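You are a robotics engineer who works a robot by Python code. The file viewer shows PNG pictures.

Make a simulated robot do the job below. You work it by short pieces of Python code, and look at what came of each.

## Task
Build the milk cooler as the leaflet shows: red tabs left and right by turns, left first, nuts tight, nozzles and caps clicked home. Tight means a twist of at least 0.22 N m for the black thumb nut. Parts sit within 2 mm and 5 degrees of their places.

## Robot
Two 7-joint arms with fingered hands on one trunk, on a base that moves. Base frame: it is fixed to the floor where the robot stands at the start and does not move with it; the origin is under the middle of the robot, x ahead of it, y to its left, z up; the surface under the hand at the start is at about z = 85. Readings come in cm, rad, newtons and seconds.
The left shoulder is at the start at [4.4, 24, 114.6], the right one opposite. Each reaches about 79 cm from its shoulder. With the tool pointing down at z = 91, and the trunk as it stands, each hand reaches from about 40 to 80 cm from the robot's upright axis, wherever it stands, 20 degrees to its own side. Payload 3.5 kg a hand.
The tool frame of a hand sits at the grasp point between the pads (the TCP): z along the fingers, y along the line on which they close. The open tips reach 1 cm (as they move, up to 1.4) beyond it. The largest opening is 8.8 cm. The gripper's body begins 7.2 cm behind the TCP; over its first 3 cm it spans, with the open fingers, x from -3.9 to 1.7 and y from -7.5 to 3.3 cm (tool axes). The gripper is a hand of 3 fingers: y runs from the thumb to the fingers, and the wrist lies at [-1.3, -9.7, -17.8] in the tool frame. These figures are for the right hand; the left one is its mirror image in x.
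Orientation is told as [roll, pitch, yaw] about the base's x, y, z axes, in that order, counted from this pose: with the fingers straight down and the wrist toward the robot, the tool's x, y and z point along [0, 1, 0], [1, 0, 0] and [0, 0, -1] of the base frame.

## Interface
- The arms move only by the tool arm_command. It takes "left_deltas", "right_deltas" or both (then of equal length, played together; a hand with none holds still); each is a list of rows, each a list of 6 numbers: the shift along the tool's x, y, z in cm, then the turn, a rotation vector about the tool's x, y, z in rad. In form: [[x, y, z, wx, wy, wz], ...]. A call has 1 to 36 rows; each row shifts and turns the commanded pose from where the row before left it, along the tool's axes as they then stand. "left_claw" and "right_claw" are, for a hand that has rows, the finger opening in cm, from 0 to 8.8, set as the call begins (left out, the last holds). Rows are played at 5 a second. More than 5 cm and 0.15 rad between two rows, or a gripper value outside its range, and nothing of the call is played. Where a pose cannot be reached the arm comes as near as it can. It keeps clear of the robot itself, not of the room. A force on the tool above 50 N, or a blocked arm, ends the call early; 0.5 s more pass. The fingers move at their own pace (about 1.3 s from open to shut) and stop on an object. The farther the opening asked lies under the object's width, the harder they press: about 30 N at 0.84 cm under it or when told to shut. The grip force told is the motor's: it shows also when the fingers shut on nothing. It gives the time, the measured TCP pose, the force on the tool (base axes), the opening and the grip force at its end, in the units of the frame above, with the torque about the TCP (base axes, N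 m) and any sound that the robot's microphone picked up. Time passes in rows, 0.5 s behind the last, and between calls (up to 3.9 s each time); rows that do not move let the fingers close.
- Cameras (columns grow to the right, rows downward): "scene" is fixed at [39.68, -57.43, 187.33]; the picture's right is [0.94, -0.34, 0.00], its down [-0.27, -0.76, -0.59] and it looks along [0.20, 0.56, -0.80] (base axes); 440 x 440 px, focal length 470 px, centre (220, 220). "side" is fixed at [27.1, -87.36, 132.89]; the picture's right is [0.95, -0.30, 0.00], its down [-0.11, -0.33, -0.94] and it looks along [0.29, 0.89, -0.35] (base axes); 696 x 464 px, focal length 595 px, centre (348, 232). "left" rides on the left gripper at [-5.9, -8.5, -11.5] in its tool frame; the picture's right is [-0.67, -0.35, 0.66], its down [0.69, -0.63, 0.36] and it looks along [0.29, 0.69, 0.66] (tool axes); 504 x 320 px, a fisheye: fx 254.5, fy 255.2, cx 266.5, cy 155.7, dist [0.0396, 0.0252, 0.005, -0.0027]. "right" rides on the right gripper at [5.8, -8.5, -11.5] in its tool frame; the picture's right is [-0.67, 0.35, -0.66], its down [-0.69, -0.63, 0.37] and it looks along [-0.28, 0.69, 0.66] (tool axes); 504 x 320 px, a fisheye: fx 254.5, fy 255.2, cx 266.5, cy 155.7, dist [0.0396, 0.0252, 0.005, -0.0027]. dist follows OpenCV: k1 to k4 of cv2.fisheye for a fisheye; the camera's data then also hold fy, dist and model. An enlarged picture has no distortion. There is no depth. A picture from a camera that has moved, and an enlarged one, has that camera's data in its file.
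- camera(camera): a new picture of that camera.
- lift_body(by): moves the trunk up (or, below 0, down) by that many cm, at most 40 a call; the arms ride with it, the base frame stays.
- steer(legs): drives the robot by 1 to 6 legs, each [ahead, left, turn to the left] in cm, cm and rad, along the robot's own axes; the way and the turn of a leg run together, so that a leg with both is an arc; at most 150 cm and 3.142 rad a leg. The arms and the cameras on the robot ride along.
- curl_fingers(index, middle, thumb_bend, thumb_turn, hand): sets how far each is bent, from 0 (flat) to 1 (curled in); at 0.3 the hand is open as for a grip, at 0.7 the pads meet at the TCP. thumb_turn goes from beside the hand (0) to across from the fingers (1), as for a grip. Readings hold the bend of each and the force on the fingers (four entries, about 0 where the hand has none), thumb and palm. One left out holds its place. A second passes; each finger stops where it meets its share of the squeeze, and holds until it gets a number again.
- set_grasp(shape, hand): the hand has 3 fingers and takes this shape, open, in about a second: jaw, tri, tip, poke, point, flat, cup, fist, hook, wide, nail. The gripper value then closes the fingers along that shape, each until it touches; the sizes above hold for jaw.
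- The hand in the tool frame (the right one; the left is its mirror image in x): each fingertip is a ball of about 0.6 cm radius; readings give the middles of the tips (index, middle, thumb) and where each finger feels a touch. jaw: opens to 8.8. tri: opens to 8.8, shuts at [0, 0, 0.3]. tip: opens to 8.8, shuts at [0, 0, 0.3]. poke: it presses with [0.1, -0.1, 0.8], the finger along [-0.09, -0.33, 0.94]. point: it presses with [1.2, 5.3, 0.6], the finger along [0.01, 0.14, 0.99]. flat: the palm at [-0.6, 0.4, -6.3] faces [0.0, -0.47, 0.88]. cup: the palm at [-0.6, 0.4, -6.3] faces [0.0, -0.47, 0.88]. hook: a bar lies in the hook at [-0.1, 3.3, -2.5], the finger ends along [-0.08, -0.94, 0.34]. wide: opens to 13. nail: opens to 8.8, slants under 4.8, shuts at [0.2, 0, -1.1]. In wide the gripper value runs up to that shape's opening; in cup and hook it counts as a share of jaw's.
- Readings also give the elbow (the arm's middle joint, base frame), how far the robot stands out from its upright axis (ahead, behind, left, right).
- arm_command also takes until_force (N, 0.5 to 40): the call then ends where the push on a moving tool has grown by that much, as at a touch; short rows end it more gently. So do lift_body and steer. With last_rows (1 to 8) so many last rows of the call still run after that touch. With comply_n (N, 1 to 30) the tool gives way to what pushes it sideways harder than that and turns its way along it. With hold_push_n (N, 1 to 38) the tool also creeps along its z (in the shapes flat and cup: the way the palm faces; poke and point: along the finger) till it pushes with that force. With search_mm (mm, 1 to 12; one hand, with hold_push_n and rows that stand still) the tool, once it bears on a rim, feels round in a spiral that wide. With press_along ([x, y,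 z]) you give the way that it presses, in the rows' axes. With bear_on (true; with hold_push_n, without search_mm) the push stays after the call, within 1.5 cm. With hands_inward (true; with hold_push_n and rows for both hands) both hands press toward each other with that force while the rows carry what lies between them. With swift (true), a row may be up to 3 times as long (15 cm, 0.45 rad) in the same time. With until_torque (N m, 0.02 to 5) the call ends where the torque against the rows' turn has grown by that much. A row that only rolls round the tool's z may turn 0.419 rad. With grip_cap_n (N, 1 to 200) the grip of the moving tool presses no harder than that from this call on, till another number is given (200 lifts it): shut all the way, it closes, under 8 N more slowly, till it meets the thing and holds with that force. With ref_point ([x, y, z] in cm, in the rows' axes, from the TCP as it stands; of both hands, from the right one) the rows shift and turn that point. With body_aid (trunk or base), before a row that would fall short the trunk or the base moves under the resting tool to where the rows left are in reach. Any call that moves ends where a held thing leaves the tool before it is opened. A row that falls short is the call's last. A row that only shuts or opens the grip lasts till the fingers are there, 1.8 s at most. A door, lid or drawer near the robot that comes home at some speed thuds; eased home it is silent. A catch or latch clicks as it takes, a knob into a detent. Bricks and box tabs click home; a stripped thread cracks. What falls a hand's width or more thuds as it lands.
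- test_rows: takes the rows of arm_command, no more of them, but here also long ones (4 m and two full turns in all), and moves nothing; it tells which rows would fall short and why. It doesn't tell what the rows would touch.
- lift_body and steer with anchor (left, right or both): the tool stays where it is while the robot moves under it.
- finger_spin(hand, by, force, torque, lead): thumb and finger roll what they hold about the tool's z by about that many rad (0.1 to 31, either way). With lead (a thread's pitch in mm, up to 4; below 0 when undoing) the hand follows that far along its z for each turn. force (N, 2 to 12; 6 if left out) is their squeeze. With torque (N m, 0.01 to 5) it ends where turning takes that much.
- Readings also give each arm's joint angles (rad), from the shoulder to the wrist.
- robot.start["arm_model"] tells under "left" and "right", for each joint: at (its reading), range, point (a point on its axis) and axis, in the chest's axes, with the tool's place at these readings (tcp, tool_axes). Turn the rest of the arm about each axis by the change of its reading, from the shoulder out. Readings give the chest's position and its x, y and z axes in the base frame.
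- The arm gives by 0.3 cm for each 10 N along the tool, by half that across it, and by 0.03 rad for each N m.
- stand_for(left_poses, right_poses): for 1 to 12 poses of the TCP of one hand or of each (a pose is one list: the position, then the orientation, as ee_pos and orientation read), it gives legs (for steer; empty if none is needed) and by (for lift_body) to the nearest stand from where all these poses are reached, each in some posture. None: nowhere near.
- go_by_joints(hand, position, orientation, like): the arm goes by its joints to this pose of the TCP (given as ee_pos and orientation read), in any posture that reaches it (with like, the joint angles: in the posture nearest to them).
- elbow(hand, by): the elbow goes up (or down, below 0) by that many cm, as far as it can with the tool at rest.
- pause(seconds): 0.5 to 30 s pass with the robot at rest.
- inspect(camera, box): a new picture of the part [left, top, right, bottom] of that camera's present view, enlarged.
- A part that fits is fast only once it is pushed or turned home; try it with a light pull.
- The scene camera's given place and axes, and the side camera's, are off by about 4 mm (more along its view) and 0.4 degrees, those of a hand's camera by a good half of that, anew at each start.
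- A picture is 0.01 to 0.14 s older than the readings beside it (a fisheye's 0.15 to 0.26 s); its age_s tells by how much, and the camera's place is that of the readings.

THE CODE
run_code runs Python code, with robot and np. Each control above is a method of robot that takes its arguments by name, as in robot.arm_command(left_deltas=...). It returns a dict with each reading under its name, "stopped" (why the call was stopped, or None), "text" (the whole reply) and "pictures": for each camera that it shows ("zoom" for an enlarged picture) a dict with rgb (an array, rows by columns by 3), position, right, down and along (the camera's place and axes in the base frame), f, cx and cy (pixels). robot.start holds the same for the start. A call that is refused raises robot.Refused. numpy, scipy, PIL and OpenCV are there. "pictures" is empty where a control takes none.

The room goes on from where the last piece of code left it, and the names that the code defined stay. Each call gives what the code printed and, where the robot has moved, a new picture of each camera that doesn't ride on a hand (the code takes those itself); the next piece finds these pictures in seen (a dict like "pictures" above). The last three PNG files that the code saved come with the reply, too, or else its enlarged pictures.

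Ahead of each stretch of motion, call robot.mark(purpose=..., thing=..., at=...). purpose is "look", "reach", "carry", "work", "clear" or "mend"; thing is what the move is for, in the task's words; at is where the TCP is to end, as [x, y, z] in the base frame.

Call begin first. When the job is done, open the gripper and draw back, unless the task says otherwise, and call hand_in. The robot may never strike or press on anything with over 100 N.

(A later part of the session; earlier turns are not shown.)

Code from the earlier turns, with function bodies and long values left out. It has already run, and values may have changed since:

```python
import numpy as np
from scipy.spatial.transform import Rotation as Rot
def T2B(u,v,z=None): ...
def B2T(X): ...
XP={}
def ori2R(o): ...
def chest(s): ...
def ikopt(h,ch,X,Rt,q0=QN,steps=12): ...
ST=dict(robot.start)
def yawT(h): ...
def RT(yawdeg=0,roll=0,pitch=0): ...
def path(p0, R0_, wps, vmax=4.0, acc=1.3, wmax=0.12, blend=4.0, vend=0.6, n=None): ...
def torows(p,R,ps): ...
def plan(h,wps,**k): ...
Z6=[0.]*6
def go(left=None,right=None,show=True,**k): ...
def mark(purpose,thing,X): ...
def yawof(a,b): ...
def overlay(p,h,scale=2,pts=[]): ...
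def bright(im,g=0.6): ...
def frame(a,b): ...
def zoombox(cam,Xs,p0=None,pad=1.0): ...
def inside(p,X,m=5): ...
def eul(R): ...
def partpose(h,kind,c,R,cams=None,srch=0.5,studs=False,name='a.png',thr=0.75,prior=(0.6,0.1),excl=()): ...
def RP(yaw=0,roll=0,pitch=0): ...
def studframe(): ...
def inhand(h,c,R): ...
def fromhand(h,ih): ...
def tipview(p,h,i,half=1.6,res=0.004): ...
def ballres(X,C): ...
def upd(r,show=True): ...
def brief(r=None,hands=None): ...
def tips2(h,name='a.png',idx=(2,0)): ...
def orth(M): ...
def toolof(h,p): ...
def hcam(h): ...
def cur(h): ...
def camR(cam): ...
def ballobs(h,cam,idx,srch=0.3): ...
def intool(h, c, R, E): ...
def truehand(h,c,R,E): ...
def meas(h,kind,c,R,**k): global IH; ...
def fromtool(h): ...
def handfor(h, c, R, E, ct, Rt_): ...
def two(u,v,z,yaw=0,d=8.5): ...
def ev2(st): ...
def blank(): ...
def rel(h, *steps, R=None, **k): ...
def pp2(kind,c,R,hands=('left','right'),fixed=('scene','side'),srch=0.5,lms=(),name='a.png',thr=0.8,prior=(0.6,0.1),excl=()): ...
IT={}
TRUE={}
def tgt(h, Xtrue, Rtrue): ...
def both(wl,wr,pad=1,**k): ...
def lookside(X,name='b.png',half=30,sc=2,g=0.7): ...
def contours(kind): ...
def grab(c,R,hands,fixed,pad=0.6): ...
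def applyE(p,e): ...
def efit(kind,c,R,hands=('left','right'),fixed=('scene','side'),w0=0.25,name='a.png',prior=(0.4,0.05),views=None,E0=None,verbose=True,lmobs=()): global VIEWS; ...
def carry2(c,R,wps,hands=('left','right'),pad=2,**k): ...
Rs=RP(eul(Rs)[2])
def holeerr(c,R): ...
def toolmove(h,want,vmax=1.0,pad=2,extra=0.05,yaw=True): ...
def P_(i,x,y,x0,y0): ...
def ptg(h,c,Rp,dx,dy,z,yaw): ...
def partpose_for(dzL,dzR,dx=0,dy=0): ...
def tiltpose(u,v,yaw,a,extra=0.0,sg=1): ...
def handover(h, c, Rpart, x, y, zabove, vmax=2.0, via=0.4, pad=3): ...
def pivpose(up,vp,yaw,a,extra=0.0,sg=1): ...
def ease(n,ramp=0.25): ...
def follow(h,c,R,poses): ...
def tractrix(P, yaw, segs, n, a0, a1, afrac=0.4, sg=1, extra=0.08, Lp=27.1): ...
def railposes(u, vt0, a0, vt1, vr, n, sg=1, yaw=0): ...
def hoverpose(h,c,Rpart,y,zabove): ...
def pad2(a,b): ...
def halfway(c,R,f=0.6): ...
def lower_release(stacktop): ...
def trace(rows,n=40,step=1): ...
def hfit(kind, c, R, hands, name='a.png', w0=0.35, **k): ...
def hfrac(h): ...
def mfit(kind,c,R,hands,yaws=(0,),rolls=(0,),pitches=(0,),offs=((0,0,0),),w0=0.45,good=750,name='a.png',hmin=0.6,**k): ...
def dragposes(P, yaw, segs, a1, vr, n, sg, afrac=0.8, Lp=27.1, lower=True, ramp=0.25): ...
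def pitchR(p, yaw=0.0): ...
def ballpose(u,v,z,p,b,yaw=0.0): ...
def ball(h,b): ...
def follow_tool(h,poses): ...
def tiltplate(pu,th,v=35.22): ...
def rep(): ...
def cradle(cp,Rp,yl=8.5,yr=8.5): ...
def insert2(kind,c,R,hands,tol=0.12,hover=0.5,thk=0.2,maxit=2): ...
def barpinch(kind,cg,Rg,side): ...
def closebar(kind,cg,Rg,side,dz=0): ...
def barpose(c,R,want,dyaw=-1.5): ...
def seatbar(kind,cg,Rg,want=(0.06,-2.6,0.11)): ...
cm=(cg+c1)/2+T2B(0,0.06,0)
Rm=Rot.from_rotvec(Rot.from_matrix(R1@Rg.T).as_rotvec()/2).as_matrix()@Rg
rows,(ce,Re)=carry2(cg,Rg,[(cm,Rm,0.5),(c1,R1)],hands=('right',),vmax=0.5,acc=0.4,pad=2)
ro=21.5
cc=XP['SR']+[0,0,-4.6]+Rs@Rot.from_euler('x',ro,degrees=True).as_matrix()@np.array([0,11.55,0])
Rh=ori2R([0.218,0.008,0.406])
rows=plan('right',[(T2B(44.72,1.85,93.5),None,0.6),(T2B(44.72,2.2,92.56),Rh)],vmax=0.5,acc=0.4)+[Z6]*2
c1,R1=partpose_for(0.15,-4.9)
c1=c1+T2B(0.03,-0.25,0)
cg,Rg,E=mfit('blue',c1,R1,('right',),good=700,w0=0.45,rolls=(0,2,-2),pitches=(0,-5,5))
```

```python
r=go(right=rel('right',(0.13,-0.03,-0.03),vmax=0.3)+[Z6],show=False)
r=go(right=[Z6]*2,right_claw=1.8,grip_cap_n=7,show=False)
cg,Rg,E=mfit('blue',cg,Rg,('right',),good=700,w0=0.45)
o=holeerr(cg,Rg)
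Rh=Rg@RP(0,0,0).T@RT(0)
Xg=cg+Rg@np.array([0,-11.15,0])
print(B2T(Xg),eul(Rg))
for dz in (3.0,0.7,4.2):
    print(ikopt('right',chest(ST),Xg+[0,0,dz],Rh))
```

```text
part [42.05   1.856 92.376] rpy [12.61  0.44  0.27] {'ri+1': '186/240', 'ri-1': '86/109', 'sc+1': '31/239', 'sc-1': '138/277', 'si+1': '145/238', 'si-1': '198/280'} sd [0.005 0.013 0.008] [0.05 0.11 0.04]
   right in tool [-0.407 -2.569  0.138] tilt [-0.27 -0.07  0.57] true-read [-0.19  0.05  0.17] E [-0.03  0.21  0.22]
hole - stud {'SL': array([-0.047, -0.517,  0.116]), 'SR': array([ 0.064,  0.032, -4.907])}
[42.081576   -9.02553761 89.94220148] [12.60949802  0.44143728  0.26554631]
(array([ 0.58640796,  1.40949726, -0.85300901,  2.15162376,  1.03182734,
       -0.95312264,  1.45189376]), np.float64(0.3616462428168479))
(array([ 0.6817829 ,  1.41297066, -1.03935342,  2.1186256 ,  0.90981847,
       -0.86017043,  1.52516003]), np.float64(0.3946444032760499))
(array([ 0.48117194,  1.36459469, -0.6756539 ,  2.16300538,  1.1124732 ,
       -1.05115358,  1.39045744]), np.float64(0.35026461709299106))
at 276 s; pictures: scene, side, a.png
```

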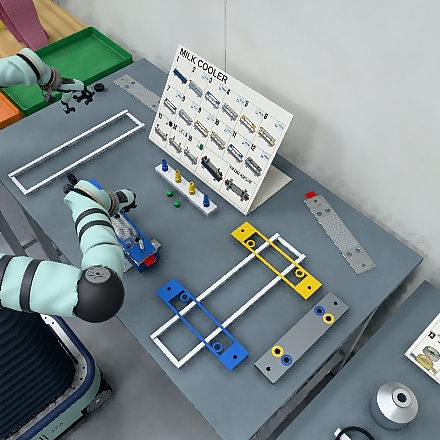

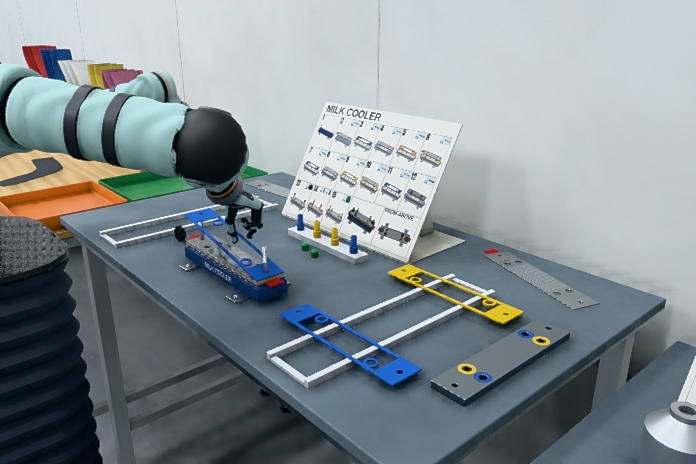

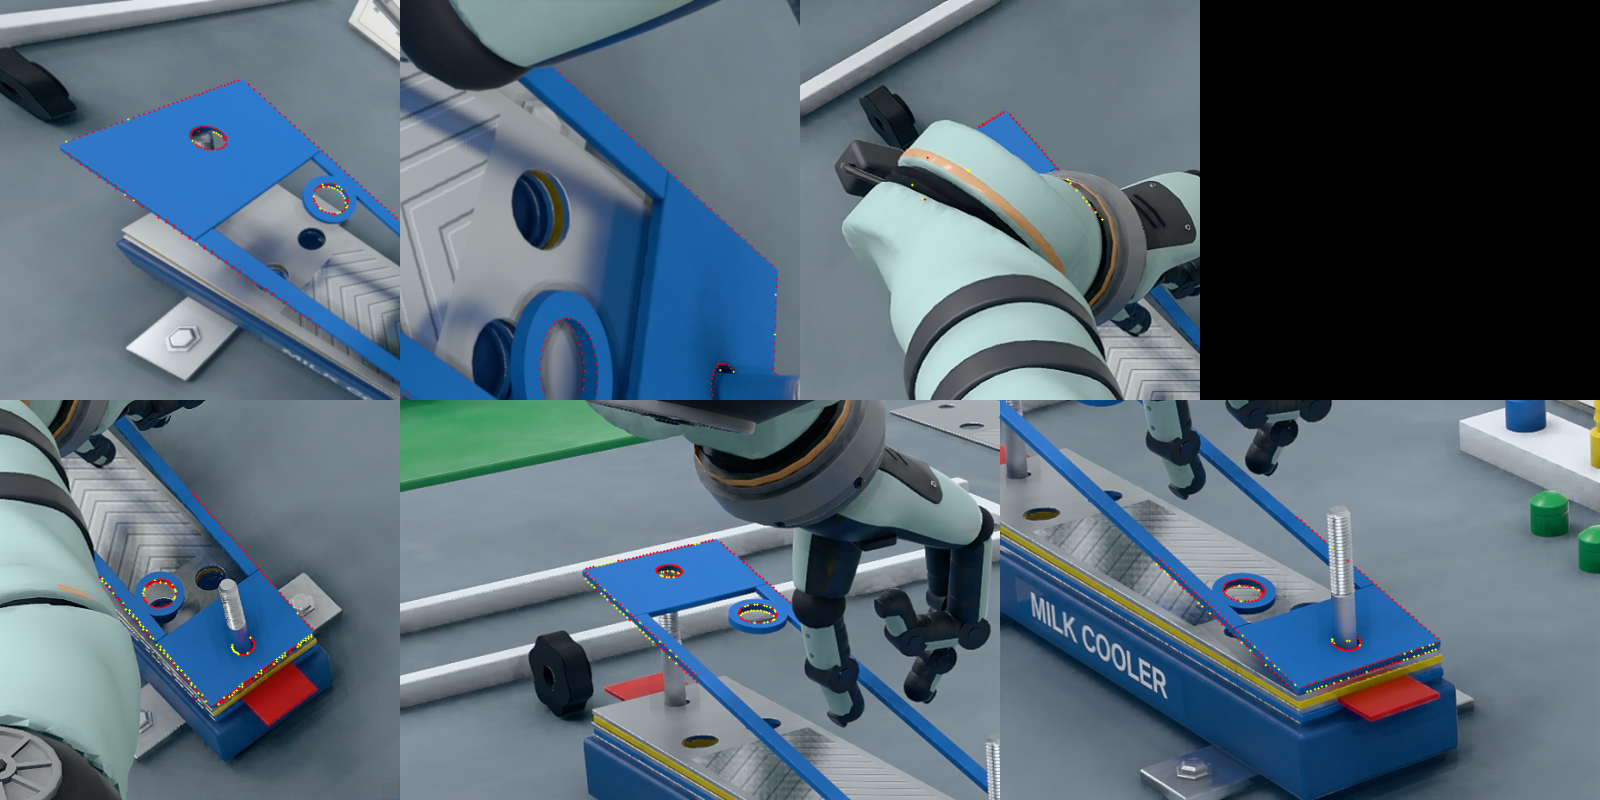

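```python
mark('mend','blue gasket',Xg+[0,0,0.7])
X,Rc=cur('right')
r=go(right=plan('right',[(X+T2B(-0.1,-1.0,2.0),None,0.6),(X+T2B(-1.2,-3.5,2.3),None)],vmax=1.6,acc=0.7),show=False)
r=upd(robot.set_grasp(shape='jaw',hand='right'),False)
Rh=Rg@Rot.from_euler('y',-0.44,degrees=True).as_matrix()@RP(0,0,0).T@RT(0)
Xh=Xg-Rh@np.array([0,0,2.0])
X,Rc=cur('right')
r=go(right=plan('right',[(np.r_[(0.35*X+0.65*Xh)[:2],93.3]*1+T2B(-0.3,0,0),Rh,1.0),(Xh,Rh)],vmax=1.8,acc=0.7)+[Z6]*2,right_claw=6.8)
cg,Rg,E=mfit('blue',cg,Rg,('right',),good=600,w0=0.35)
o=holeerr(cg,Rg)
lookside(Xg+[0,0,2],half=34)
```

```text
t 280.7 stopped None {}
  right [41.9  -9.44 91.99] rp [0.219, -0.002] yaw 0.11 F [-0.1  0.6 -0.2] meanF [-0.16 -0.37  0.01] M [0.01 0.01 0.02] gap 7.27 gf 5.2 ff [0.0, 0.0, 0.0, 0.0, 0.1, 0.0] tips [[0.51, 3.89, 0.51], [-0.93, 4.05, 0.3], [0.08, -4.09, 0.22]] q [ 0.9   1.5  -1.3   2.16  0.84 -0.77  1.64]
part [42.052  1.854 92.376] rpy [12.65  0.51  0.33] {'ri+1': '122/161', 'ri-1': '165/244', 'sc+1': '180/239', 'sc-1': '61/277', 'si+1': '146/238', 'si-1': '138/280'} sd [0.005 0.013 0.009] [0.05 0.1  0.04]
   right in tool [11.089  0.256  2.092] tilt [0.09 0.52 0.04] true-read [-0.07  0.01  0.02] E [0.01 0.09 0.07]
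hole - stud {'SL': array([-0.055, -0.52 ,  0.123]), 'SR': array([ 0.076,  0.031, -4.915])}
at 281 s; pictures: scene, side, a.png, b.png
```

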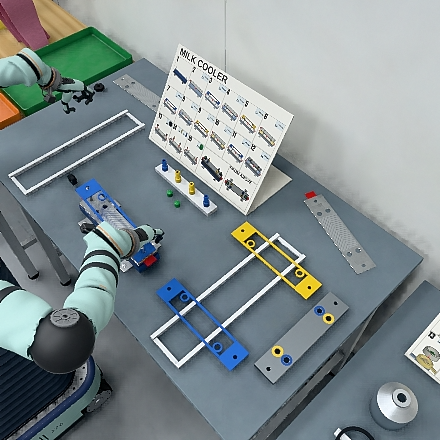

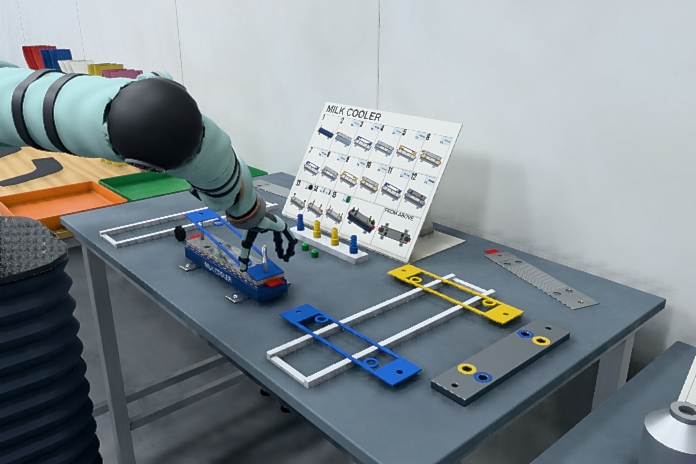

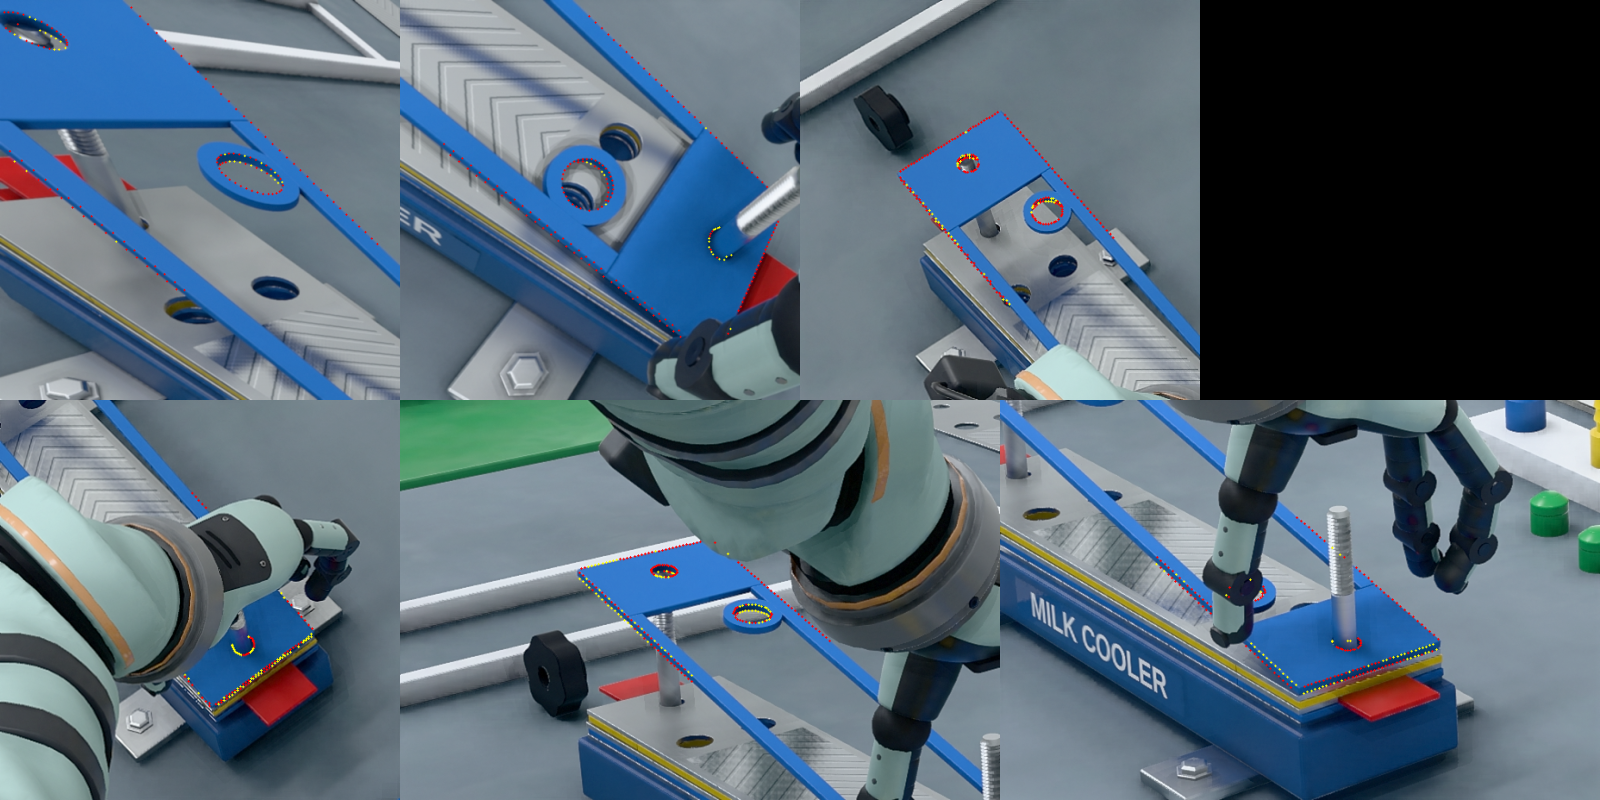

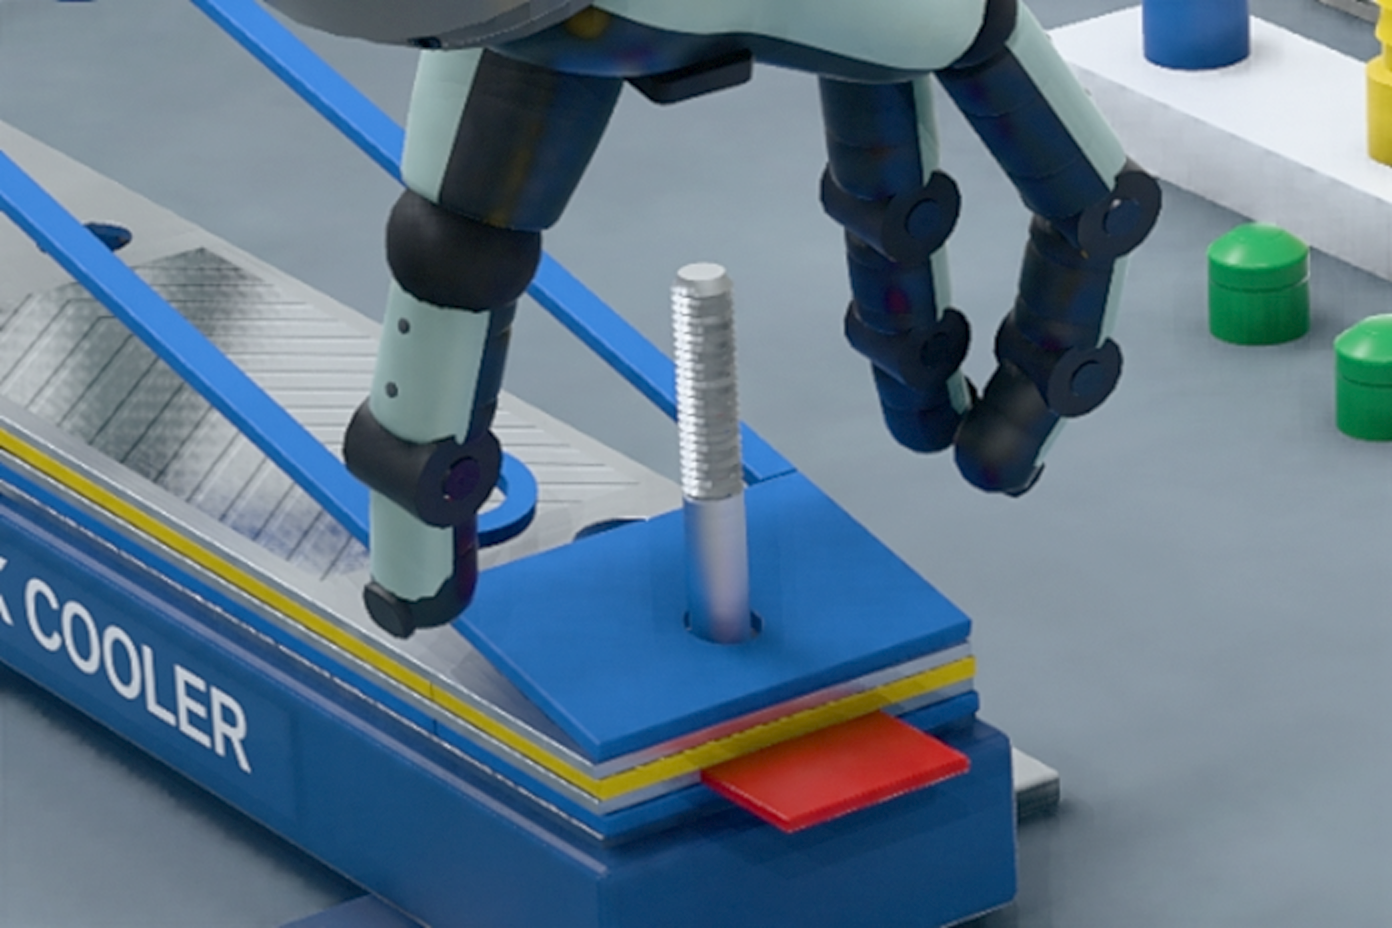

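```python
t,Ri=IT['right'];want=np.array([10.75,-0.06,0.27])
r=go(right=toolmove('right',want,vmax=0.8,pad=3,extra=0,yaw=False),right_claw=6.3,grip_cap_n=7,until_force=4)
cg,Rg,E=mfit('blue',cg,Rg,('right',),good=600,w0=0.35,name=None)
o=holeerr(cg,Rg)
lookside(Xg+[0,0,1.5],half=30)
```

```text
t 282.5 stopped None {}
  right [42.33 -8.73 90.22] rp [0.219, -0.002] yaw 0.11 F [-0.3  0.6  0.9] meanF [0.09 0.06 0.06] M [ 0.02  0.01 -0.01] gap 6.31 gf 0.1 ff [0.1, 0.0, 0.0, 0.0, 0.0, 0.0] tips [[0.54, 3.74, 0.4], [-0.83, 3.61, 0.37], [-0.03, -3.74, 0.29]] q [ 0.9   1.45 -1.32  2.12  0.78 -0.78  1.67]
part [42.06   1.86  92.372] rpy [12.67  0.48  0.34] {'ri+1': '94/106', 'ri-1': '149/245', 'sc+1': '185/239', 'sc-1': '65/277', 'si+1': '116/238', 'si-1': '130/280'} sd [0.005 0.013 0.01 ] [0.06 0.11 0.04]
   right in tool [10.835 -0.073  0.261] tilt [0.12 0.55 0.06] true-read [-0.16 -0.04  0.05] E [-0.05  0.08  0.07]
hole - stud {'SL': array([-0.049, -0.515,  0.123]), 'SR': array([ 0.086,  0.038, -4.922])}
at 283 s; pictures: scene, side, b.png
```

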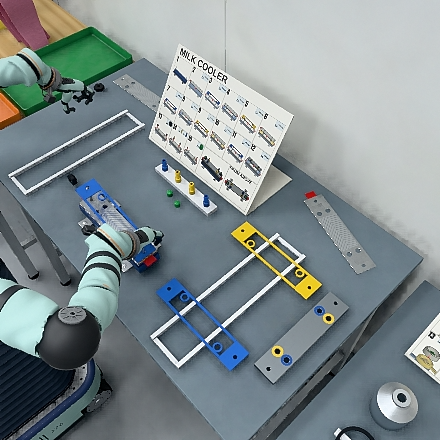

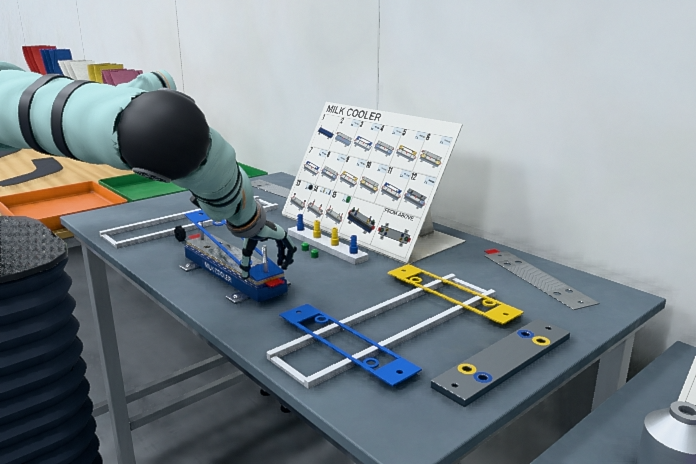

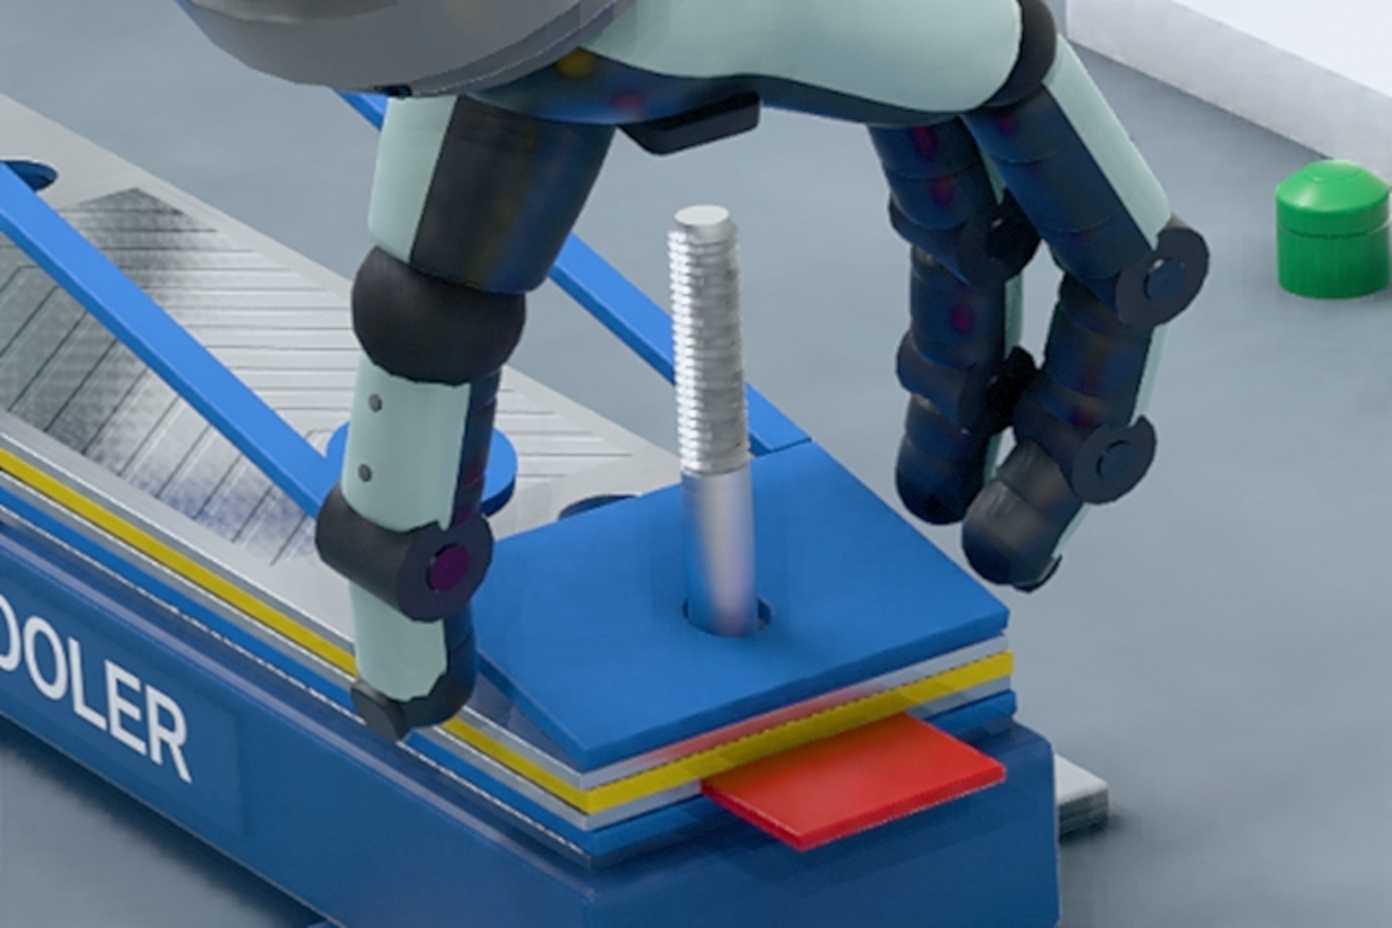

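```python
r=go(right=[Z6]*4,right_claw=5.3,grip_cap_n=3)
cg,Rg,E=mfit('blue',cg,Rg,('right',),good=600,w0=0.4,name=None,yaws=(0,1.5,-1.5))
o=holeerr(cg,Rg)
lookside(Xg+[0,0,1.5],half=30)
```

```text
t 283.9 stopped None {'right_touch': [[0.53, 2.79, 0.38], [-0.92, 2.86, 0.41], [-0.03, -3.02, 0.42]]}
  right [42.3  -8.72 90.24] rp [0.219, -0.002] yaw 0.11 F [-0.8  0.   0.3] meanF [-0.85 -0.08  0.09] M [0.01 0.01 0.  ] gap 5.53 gf 3.0 ff [0.8, 0.9, 0.1, 0.0, 2.9, 0.0] tips [[0.5, 3.27, 0.29], [-0.89, 3.36, 0.32], [0.02, -3.38, 0.29]] q [ 0.9   1.45 -1.32  2.12  0.78 -0.78  1.67]
part [42.064  1.856 92.375] rpy [12.68  0.44  0.34] {'ri+1': '99/107', 'ri-1': '146/245', 'sc+1': '183/239', 'sc-1': '49/277', 'si+1': '115/238', 'si-1': '128/280'} sd [0.005 0.014 0.01 ] [0.06 0.11 0.04]
   right in tool [10.821 -0.072  0.307] tilt [0.13 0.51 0.06] true-read [-0.13 -0.05  0.08] E [-0.01  0.07  0.1 ]
hole - stud {'SL': array([-0.048, -0.519,  0.128]), 'SR': array([ 0.092,  0.036, -4.923])}
at 284 s; pictures: scene, side, b.png
```

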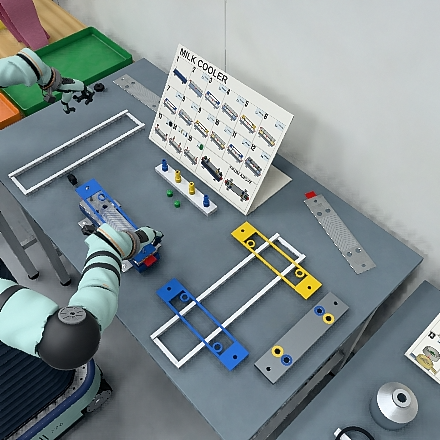

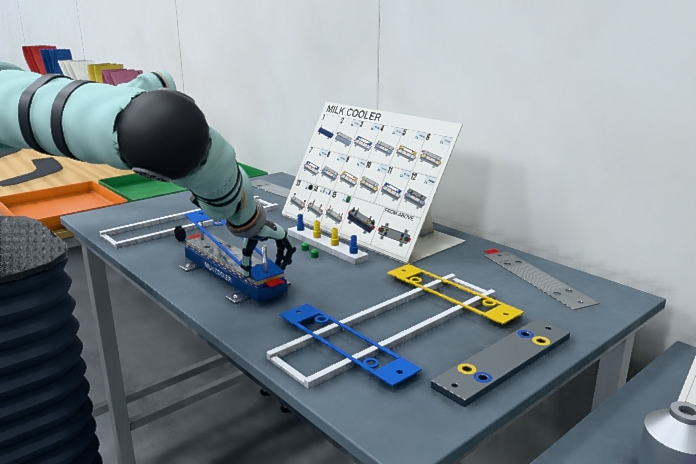

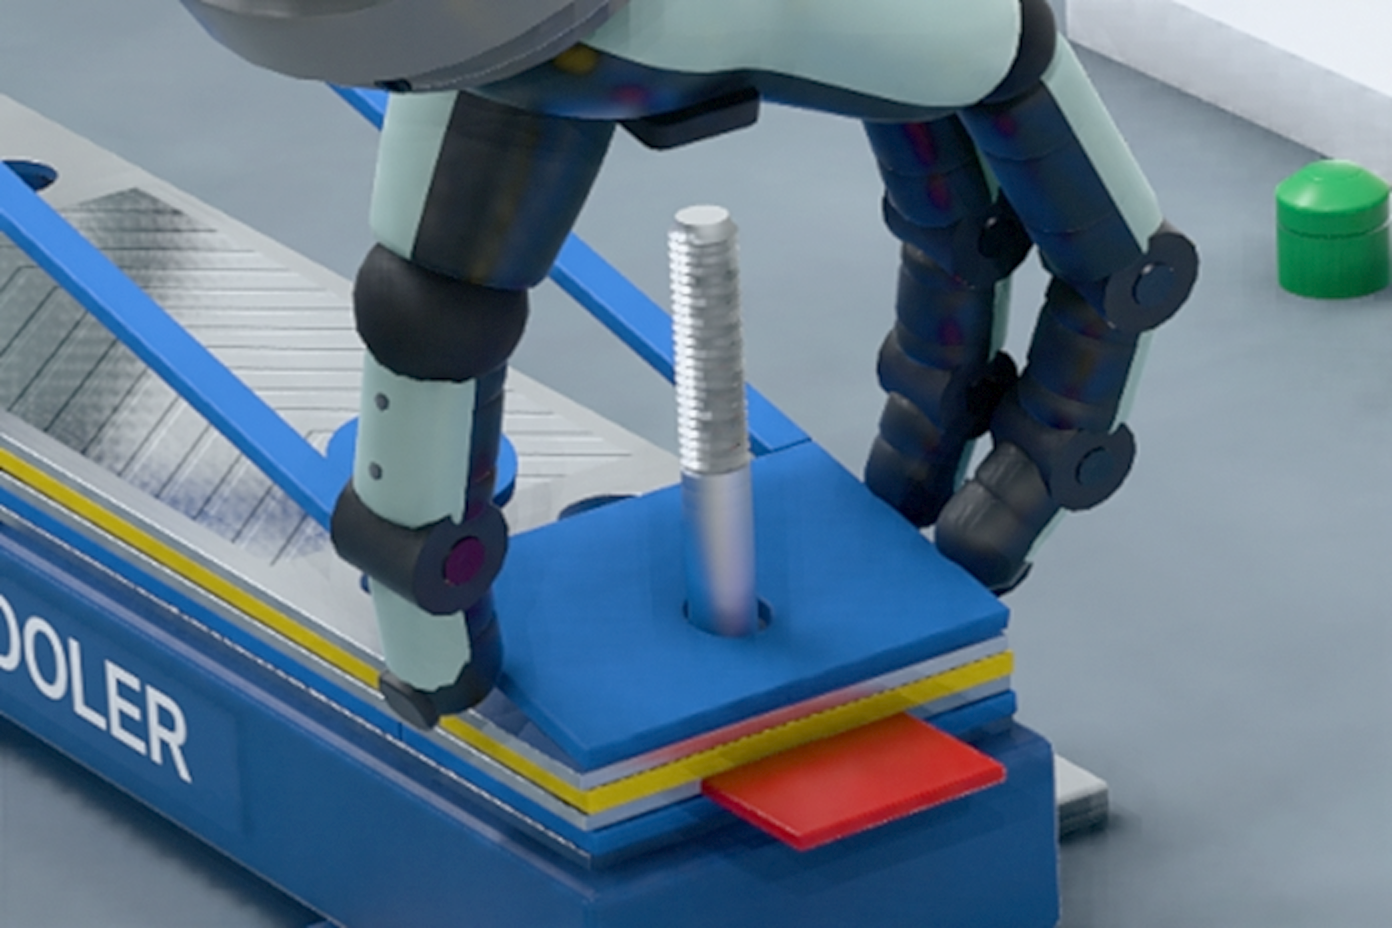

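```python
def gpose(dzL,dzR,R0_=None,du=0.0,dyaw=0):
    # gasket pose with its right hole on the right stud
    ro=np.degrees(np.arcsin((dzL-dzR)/23.0));e=eul(Rg)
    R=Rot.from_euler('z',dyaw,degrees=True).as_matrix()@Rg@Rot.from_euler('x',ro-e[0],degrees=True).as_matrix()
    hR=XP['SR']+T2B(du,0.03,0)+[0,0,dzR]
    return hR+R@np.array([0,11.5,0]),R
ca,Ra=gpose(0.0,-3.2,du=0.03);cb,Rb=gpose(-0.2,-1.4,du=0.02)
rows,(ce,Re)=carry2(cg,Rg,[(ca,Ra,0.5),(cb,Rb)],hands=('right',),vmax=0.4,acc=0.4,pad=2)
print(len(rows['right']))
r=go(**rows,until_force=4)
cg,Rg,E=mfit('blue',ce,Re,('right',),good=700,w0=0.45,rolls=(0,3,-3,-6,6),offs=((0,0,0),(0,0,-0.7),(0,0,-1.5)))
o=holeerr(cg,Rg)
```

```text
7
t 285.1 stopped stopped in row 3 (right hand): the held thing left the tool; the commanded pose is now the measured one {}
  right [42.23 -8.8  91.33] rp [0.165, -0.006] yaw 0.11 F [ 0.7 -1.3 -0.2] meanF None M [-0.02 -0.02 -0.01] gap 5.27 gf 0.0 ff [0.1, 0.0, 0.1, 0.1, 0.0, 0.0] tips [[0.49, 3.25, 0.38], [-0.87, 3.15, 0.34], [0.03, -3.29, 0.36]] q [ 0.92  1.45 -1.32  2.16  0.82 -0.87  1.69]
part [42.005  1.841 92.386] rpy [12.68  0.49  0.09] {'ri+1': '93/109', 'ri-1': '151/244', 'sc+1': '182/239', 'sc-1': '63/277', 'si+1': '120/238', 'si-1': '144/280'} sd [0.005 0.013 0.009] [0.06 0.11 0.04]
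   right in tool [10.669 -0.038  0.707] tilt [ 3.25  0.88 -0.23] true-read [-0.15  0.    0.01] E [0.04 0.1  0.02]
hole - stud {'SL': array([-0.055, -0.534,  0.14 ]), 'SR': array([-0.017,  0.02 , -4.912])}
at 285 s; pictures: scene, side, a.png
```

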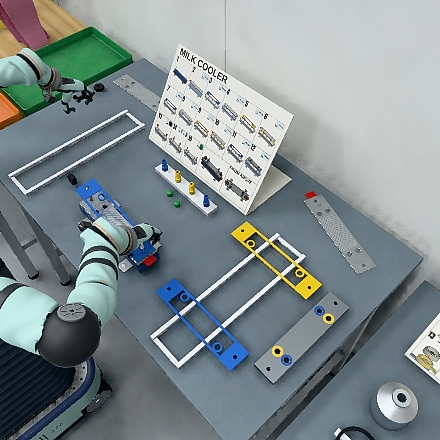

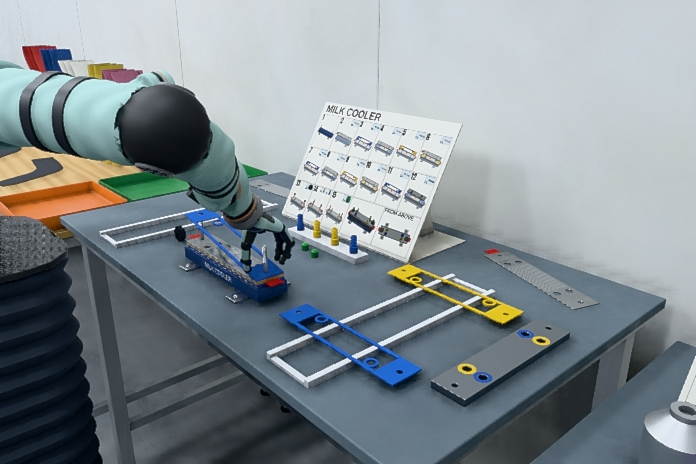

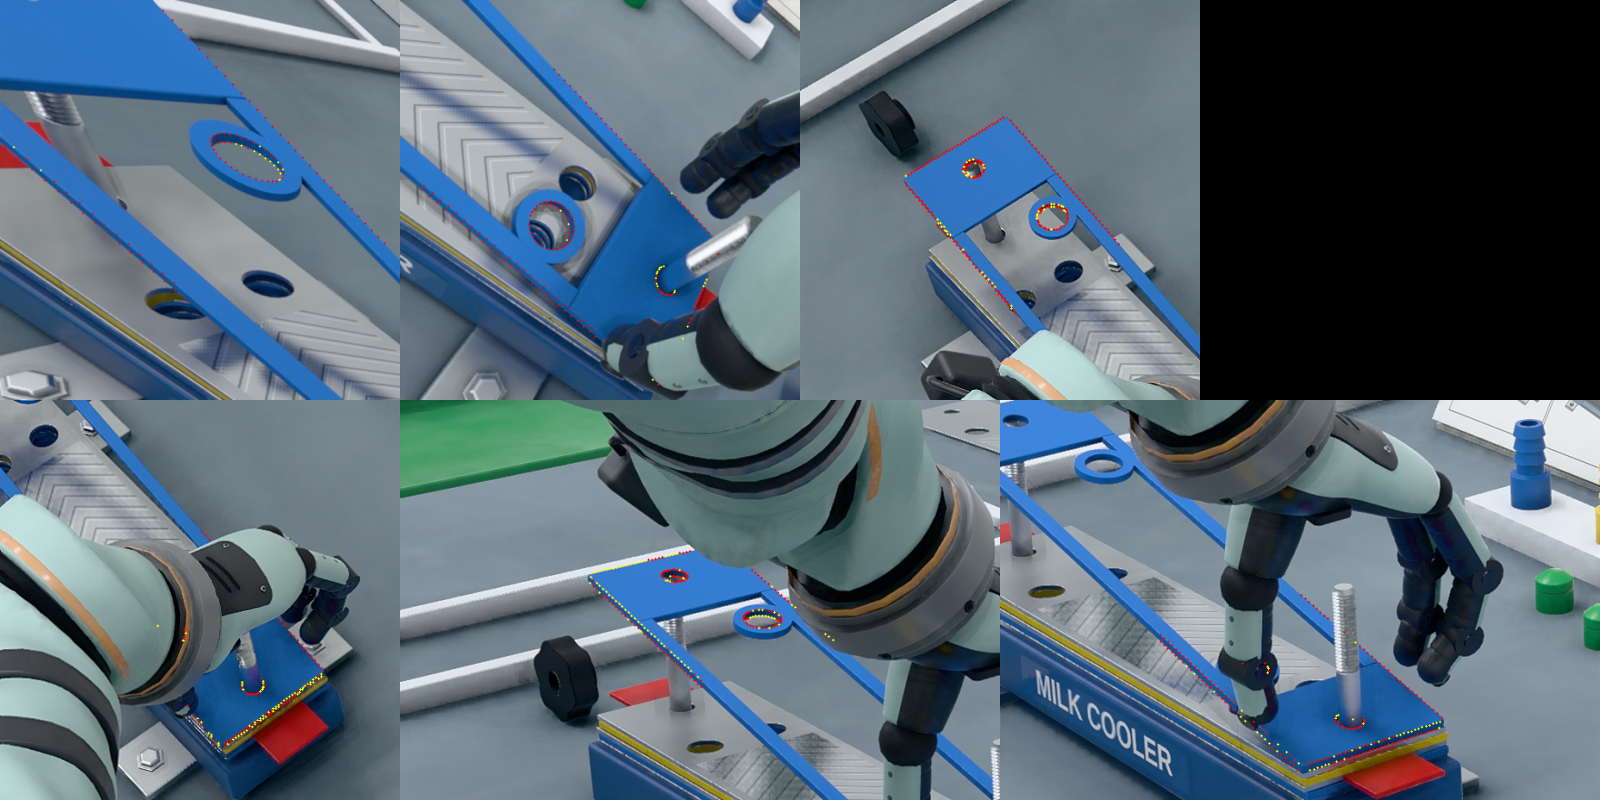

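```python
mark('mend','blue gasket',Xg+[0,0,0.5])
Xt,Rt_=TRUE['right'];X,Rh=cur('right')
G=cg+Rg@np.array([0,-10.25,0])
d=Rt_.T@(G-Xt)-np.array([0,-0.07,0.13]);print(d)
r=go(right=[Z6]+torows(X,Rh,path(X,Rh,[(X+Rh@(d*[1,1,0.3]),None,0.3),(X+Rh@d,None)],vmax=0.5))+[Z6]*2,right_claw=6.3,grip_cap_n=7,until_force=4)
cg,Rg,E=mfit('blue',cg,Rg,('right',),good=600,w0=0.35,name=None)
Xt,Rt_=TRUE['right'];print(Rt_.T@(cg+Rg@np.array([0,-10.25,0])-Xt))
o=holeerr(cg,Rg)
lookside(Xg+[0,0,1.5],half=30)
```

```text
[ 0.43517887 -0.01717129  1.1581353 ]
t 286.7 stopped None {}
  right [42.26 -8.17 90.28] rp [0.165, -0.006] yaw 0.11 F [0.6 0.6 0.6] meanF [-0.19  0.55 -0.16] M [ 0.   -0.02 -0.04] gap 6.3 gf 0.0 ff [0.1, 0.0, 0.0, 0.1, 0.0, 0.0] tips [[0.48, 3.7, 0.42], [-0.87, 3.75, 0.28], [0.07, -3.8, 0.28]] q [ 0.9   1.42 -1.32  2.14  0.78 -0.88  1.71]
part [42.007  1.841 92.388] rpy [12.69  0.46  0.1 ] {'ri+1': '89/105', 'ri-1': '146/244', 'sc+1': '180/239', 'sc-1': '71/277', 'si+1': '97/238', 'si-1': '149/280'} sd [0.005 0.013 0.01 ] [0.06 0.11 0.04]
   right in tool [10.291 -0.069 -0.397] tilt [ 3.16  0.84 -0.21] true-read [-0.14 -0.07  0.01] E [-0.05  0.21 -0.06]
[ 0.05659315 -0.11466141  0.16808615]
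hole - stud {'SL': array([-0.057, -0.534,  0.143]), 'SR': array([-0.012,  0.021, -4.911])}
at 287 s; pictures: scene, side, b.png
```

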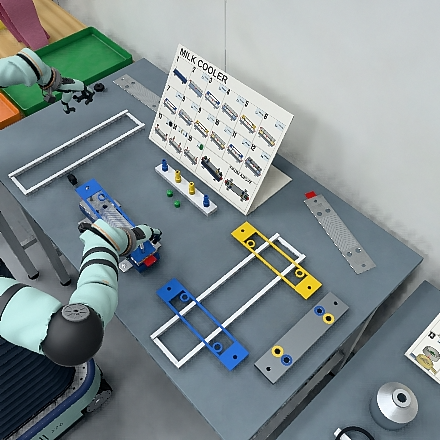

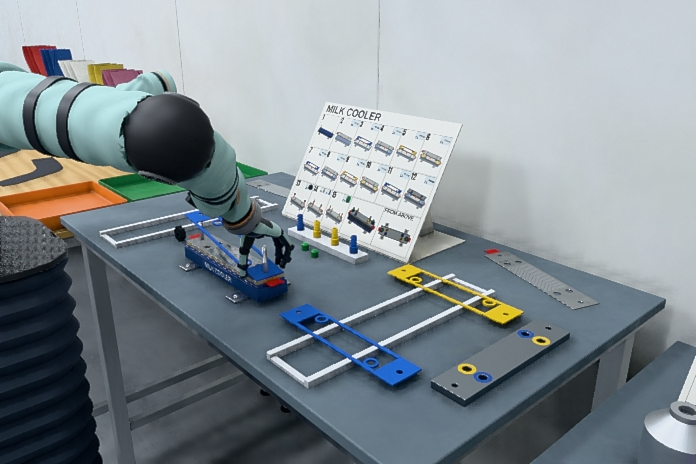

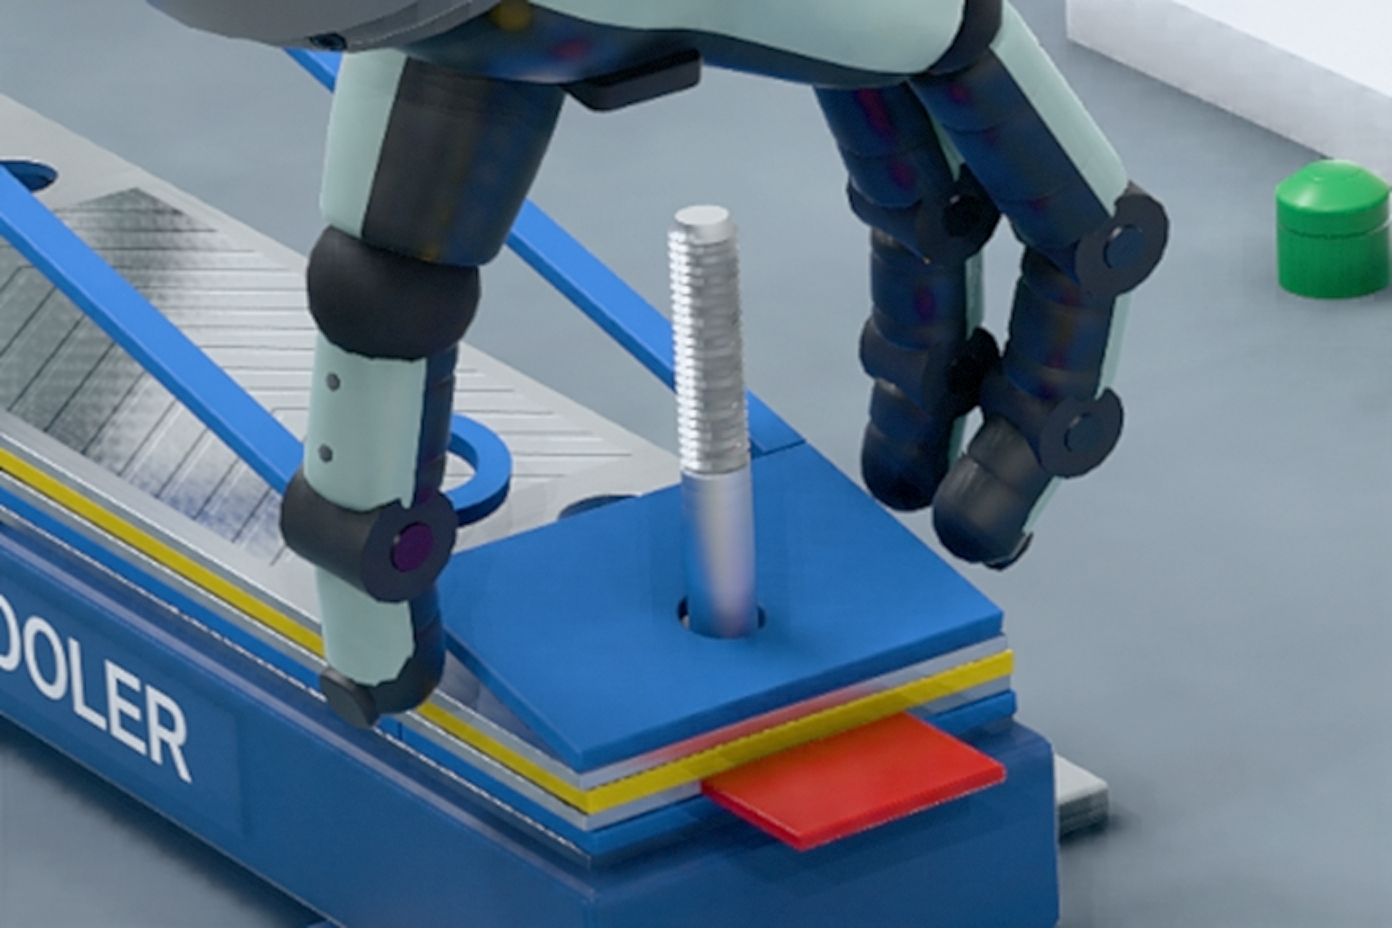

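```python
r=go(right=[[0,-0.07,0.10,0,0,0],Z6],show=False)
r=go(right=[Z6]*4,right_claw=4.8,grip_cap_n=7)
cg,Rg,E=mfit('blue',cg,Rg,('right',),good=600,w0=0.4,name=None,yaws=(0,1.5,-1.5))
Xt,Rt_=TRUE['right'];print(Rt_.T@(cg+Rg@np.array([0,-10.25,0])-Xt))
o=holeerr(cg,Rg)
lookside(Xg+[0,0,1.5],half=30)
```

```text
t 288.4 stopped None {'right_touch': [[0.49, 2.83, 0.31], [-0.89, 2.91, 0.28], [0.02, -2.95, 0.31]]}
  right [42.22 -8.1  90.29] rp [0.165, -0.006] yaw 0.11 F [ 0.3 -0.3  0. ] meanF [-0.13  0.   -0.02] M [-0.04  0.02  0.  ] gap 5.43 gf 7.1 ff [3.3, 2.9, 0.0, 0.0, 6.0, 0.1] tips [[0.5, 3.35, 0.35], [-0.93, 3.36, 0.44], [0.05, -3.27, 0.3]] q [ 0.9   1.42 -1.32  2.14  0.78 -0.89  1.71]
part [42.041  1.852 92.382] rpy [12.67  0.37  0.2 ] {'ri+1': '100/107', 'ri-1': '138/244', 'sc+1': '183/239', 'sc-1': '61/277', 'si+1': '100/238', 'si-1': '141/280'} sd [0.005 0.014 0.01 ] [0.06 0.11 0.04]
   right in tool [10.195  0.031 -0.45 ] tilt [ 3.22  0.73 -0.05] true-read [-0.18 -0.03 -0.02] E [-0.06  0.13  0.02]
[-0.03830685  0.01408204  0.12602807]
hole - stud {'SL': array([-0.046, -0.523,  0.132]), 'SR': array([ 0.046,  0.03 , -4.912])}
at 288 s; pictures: scene, side, b.png
```

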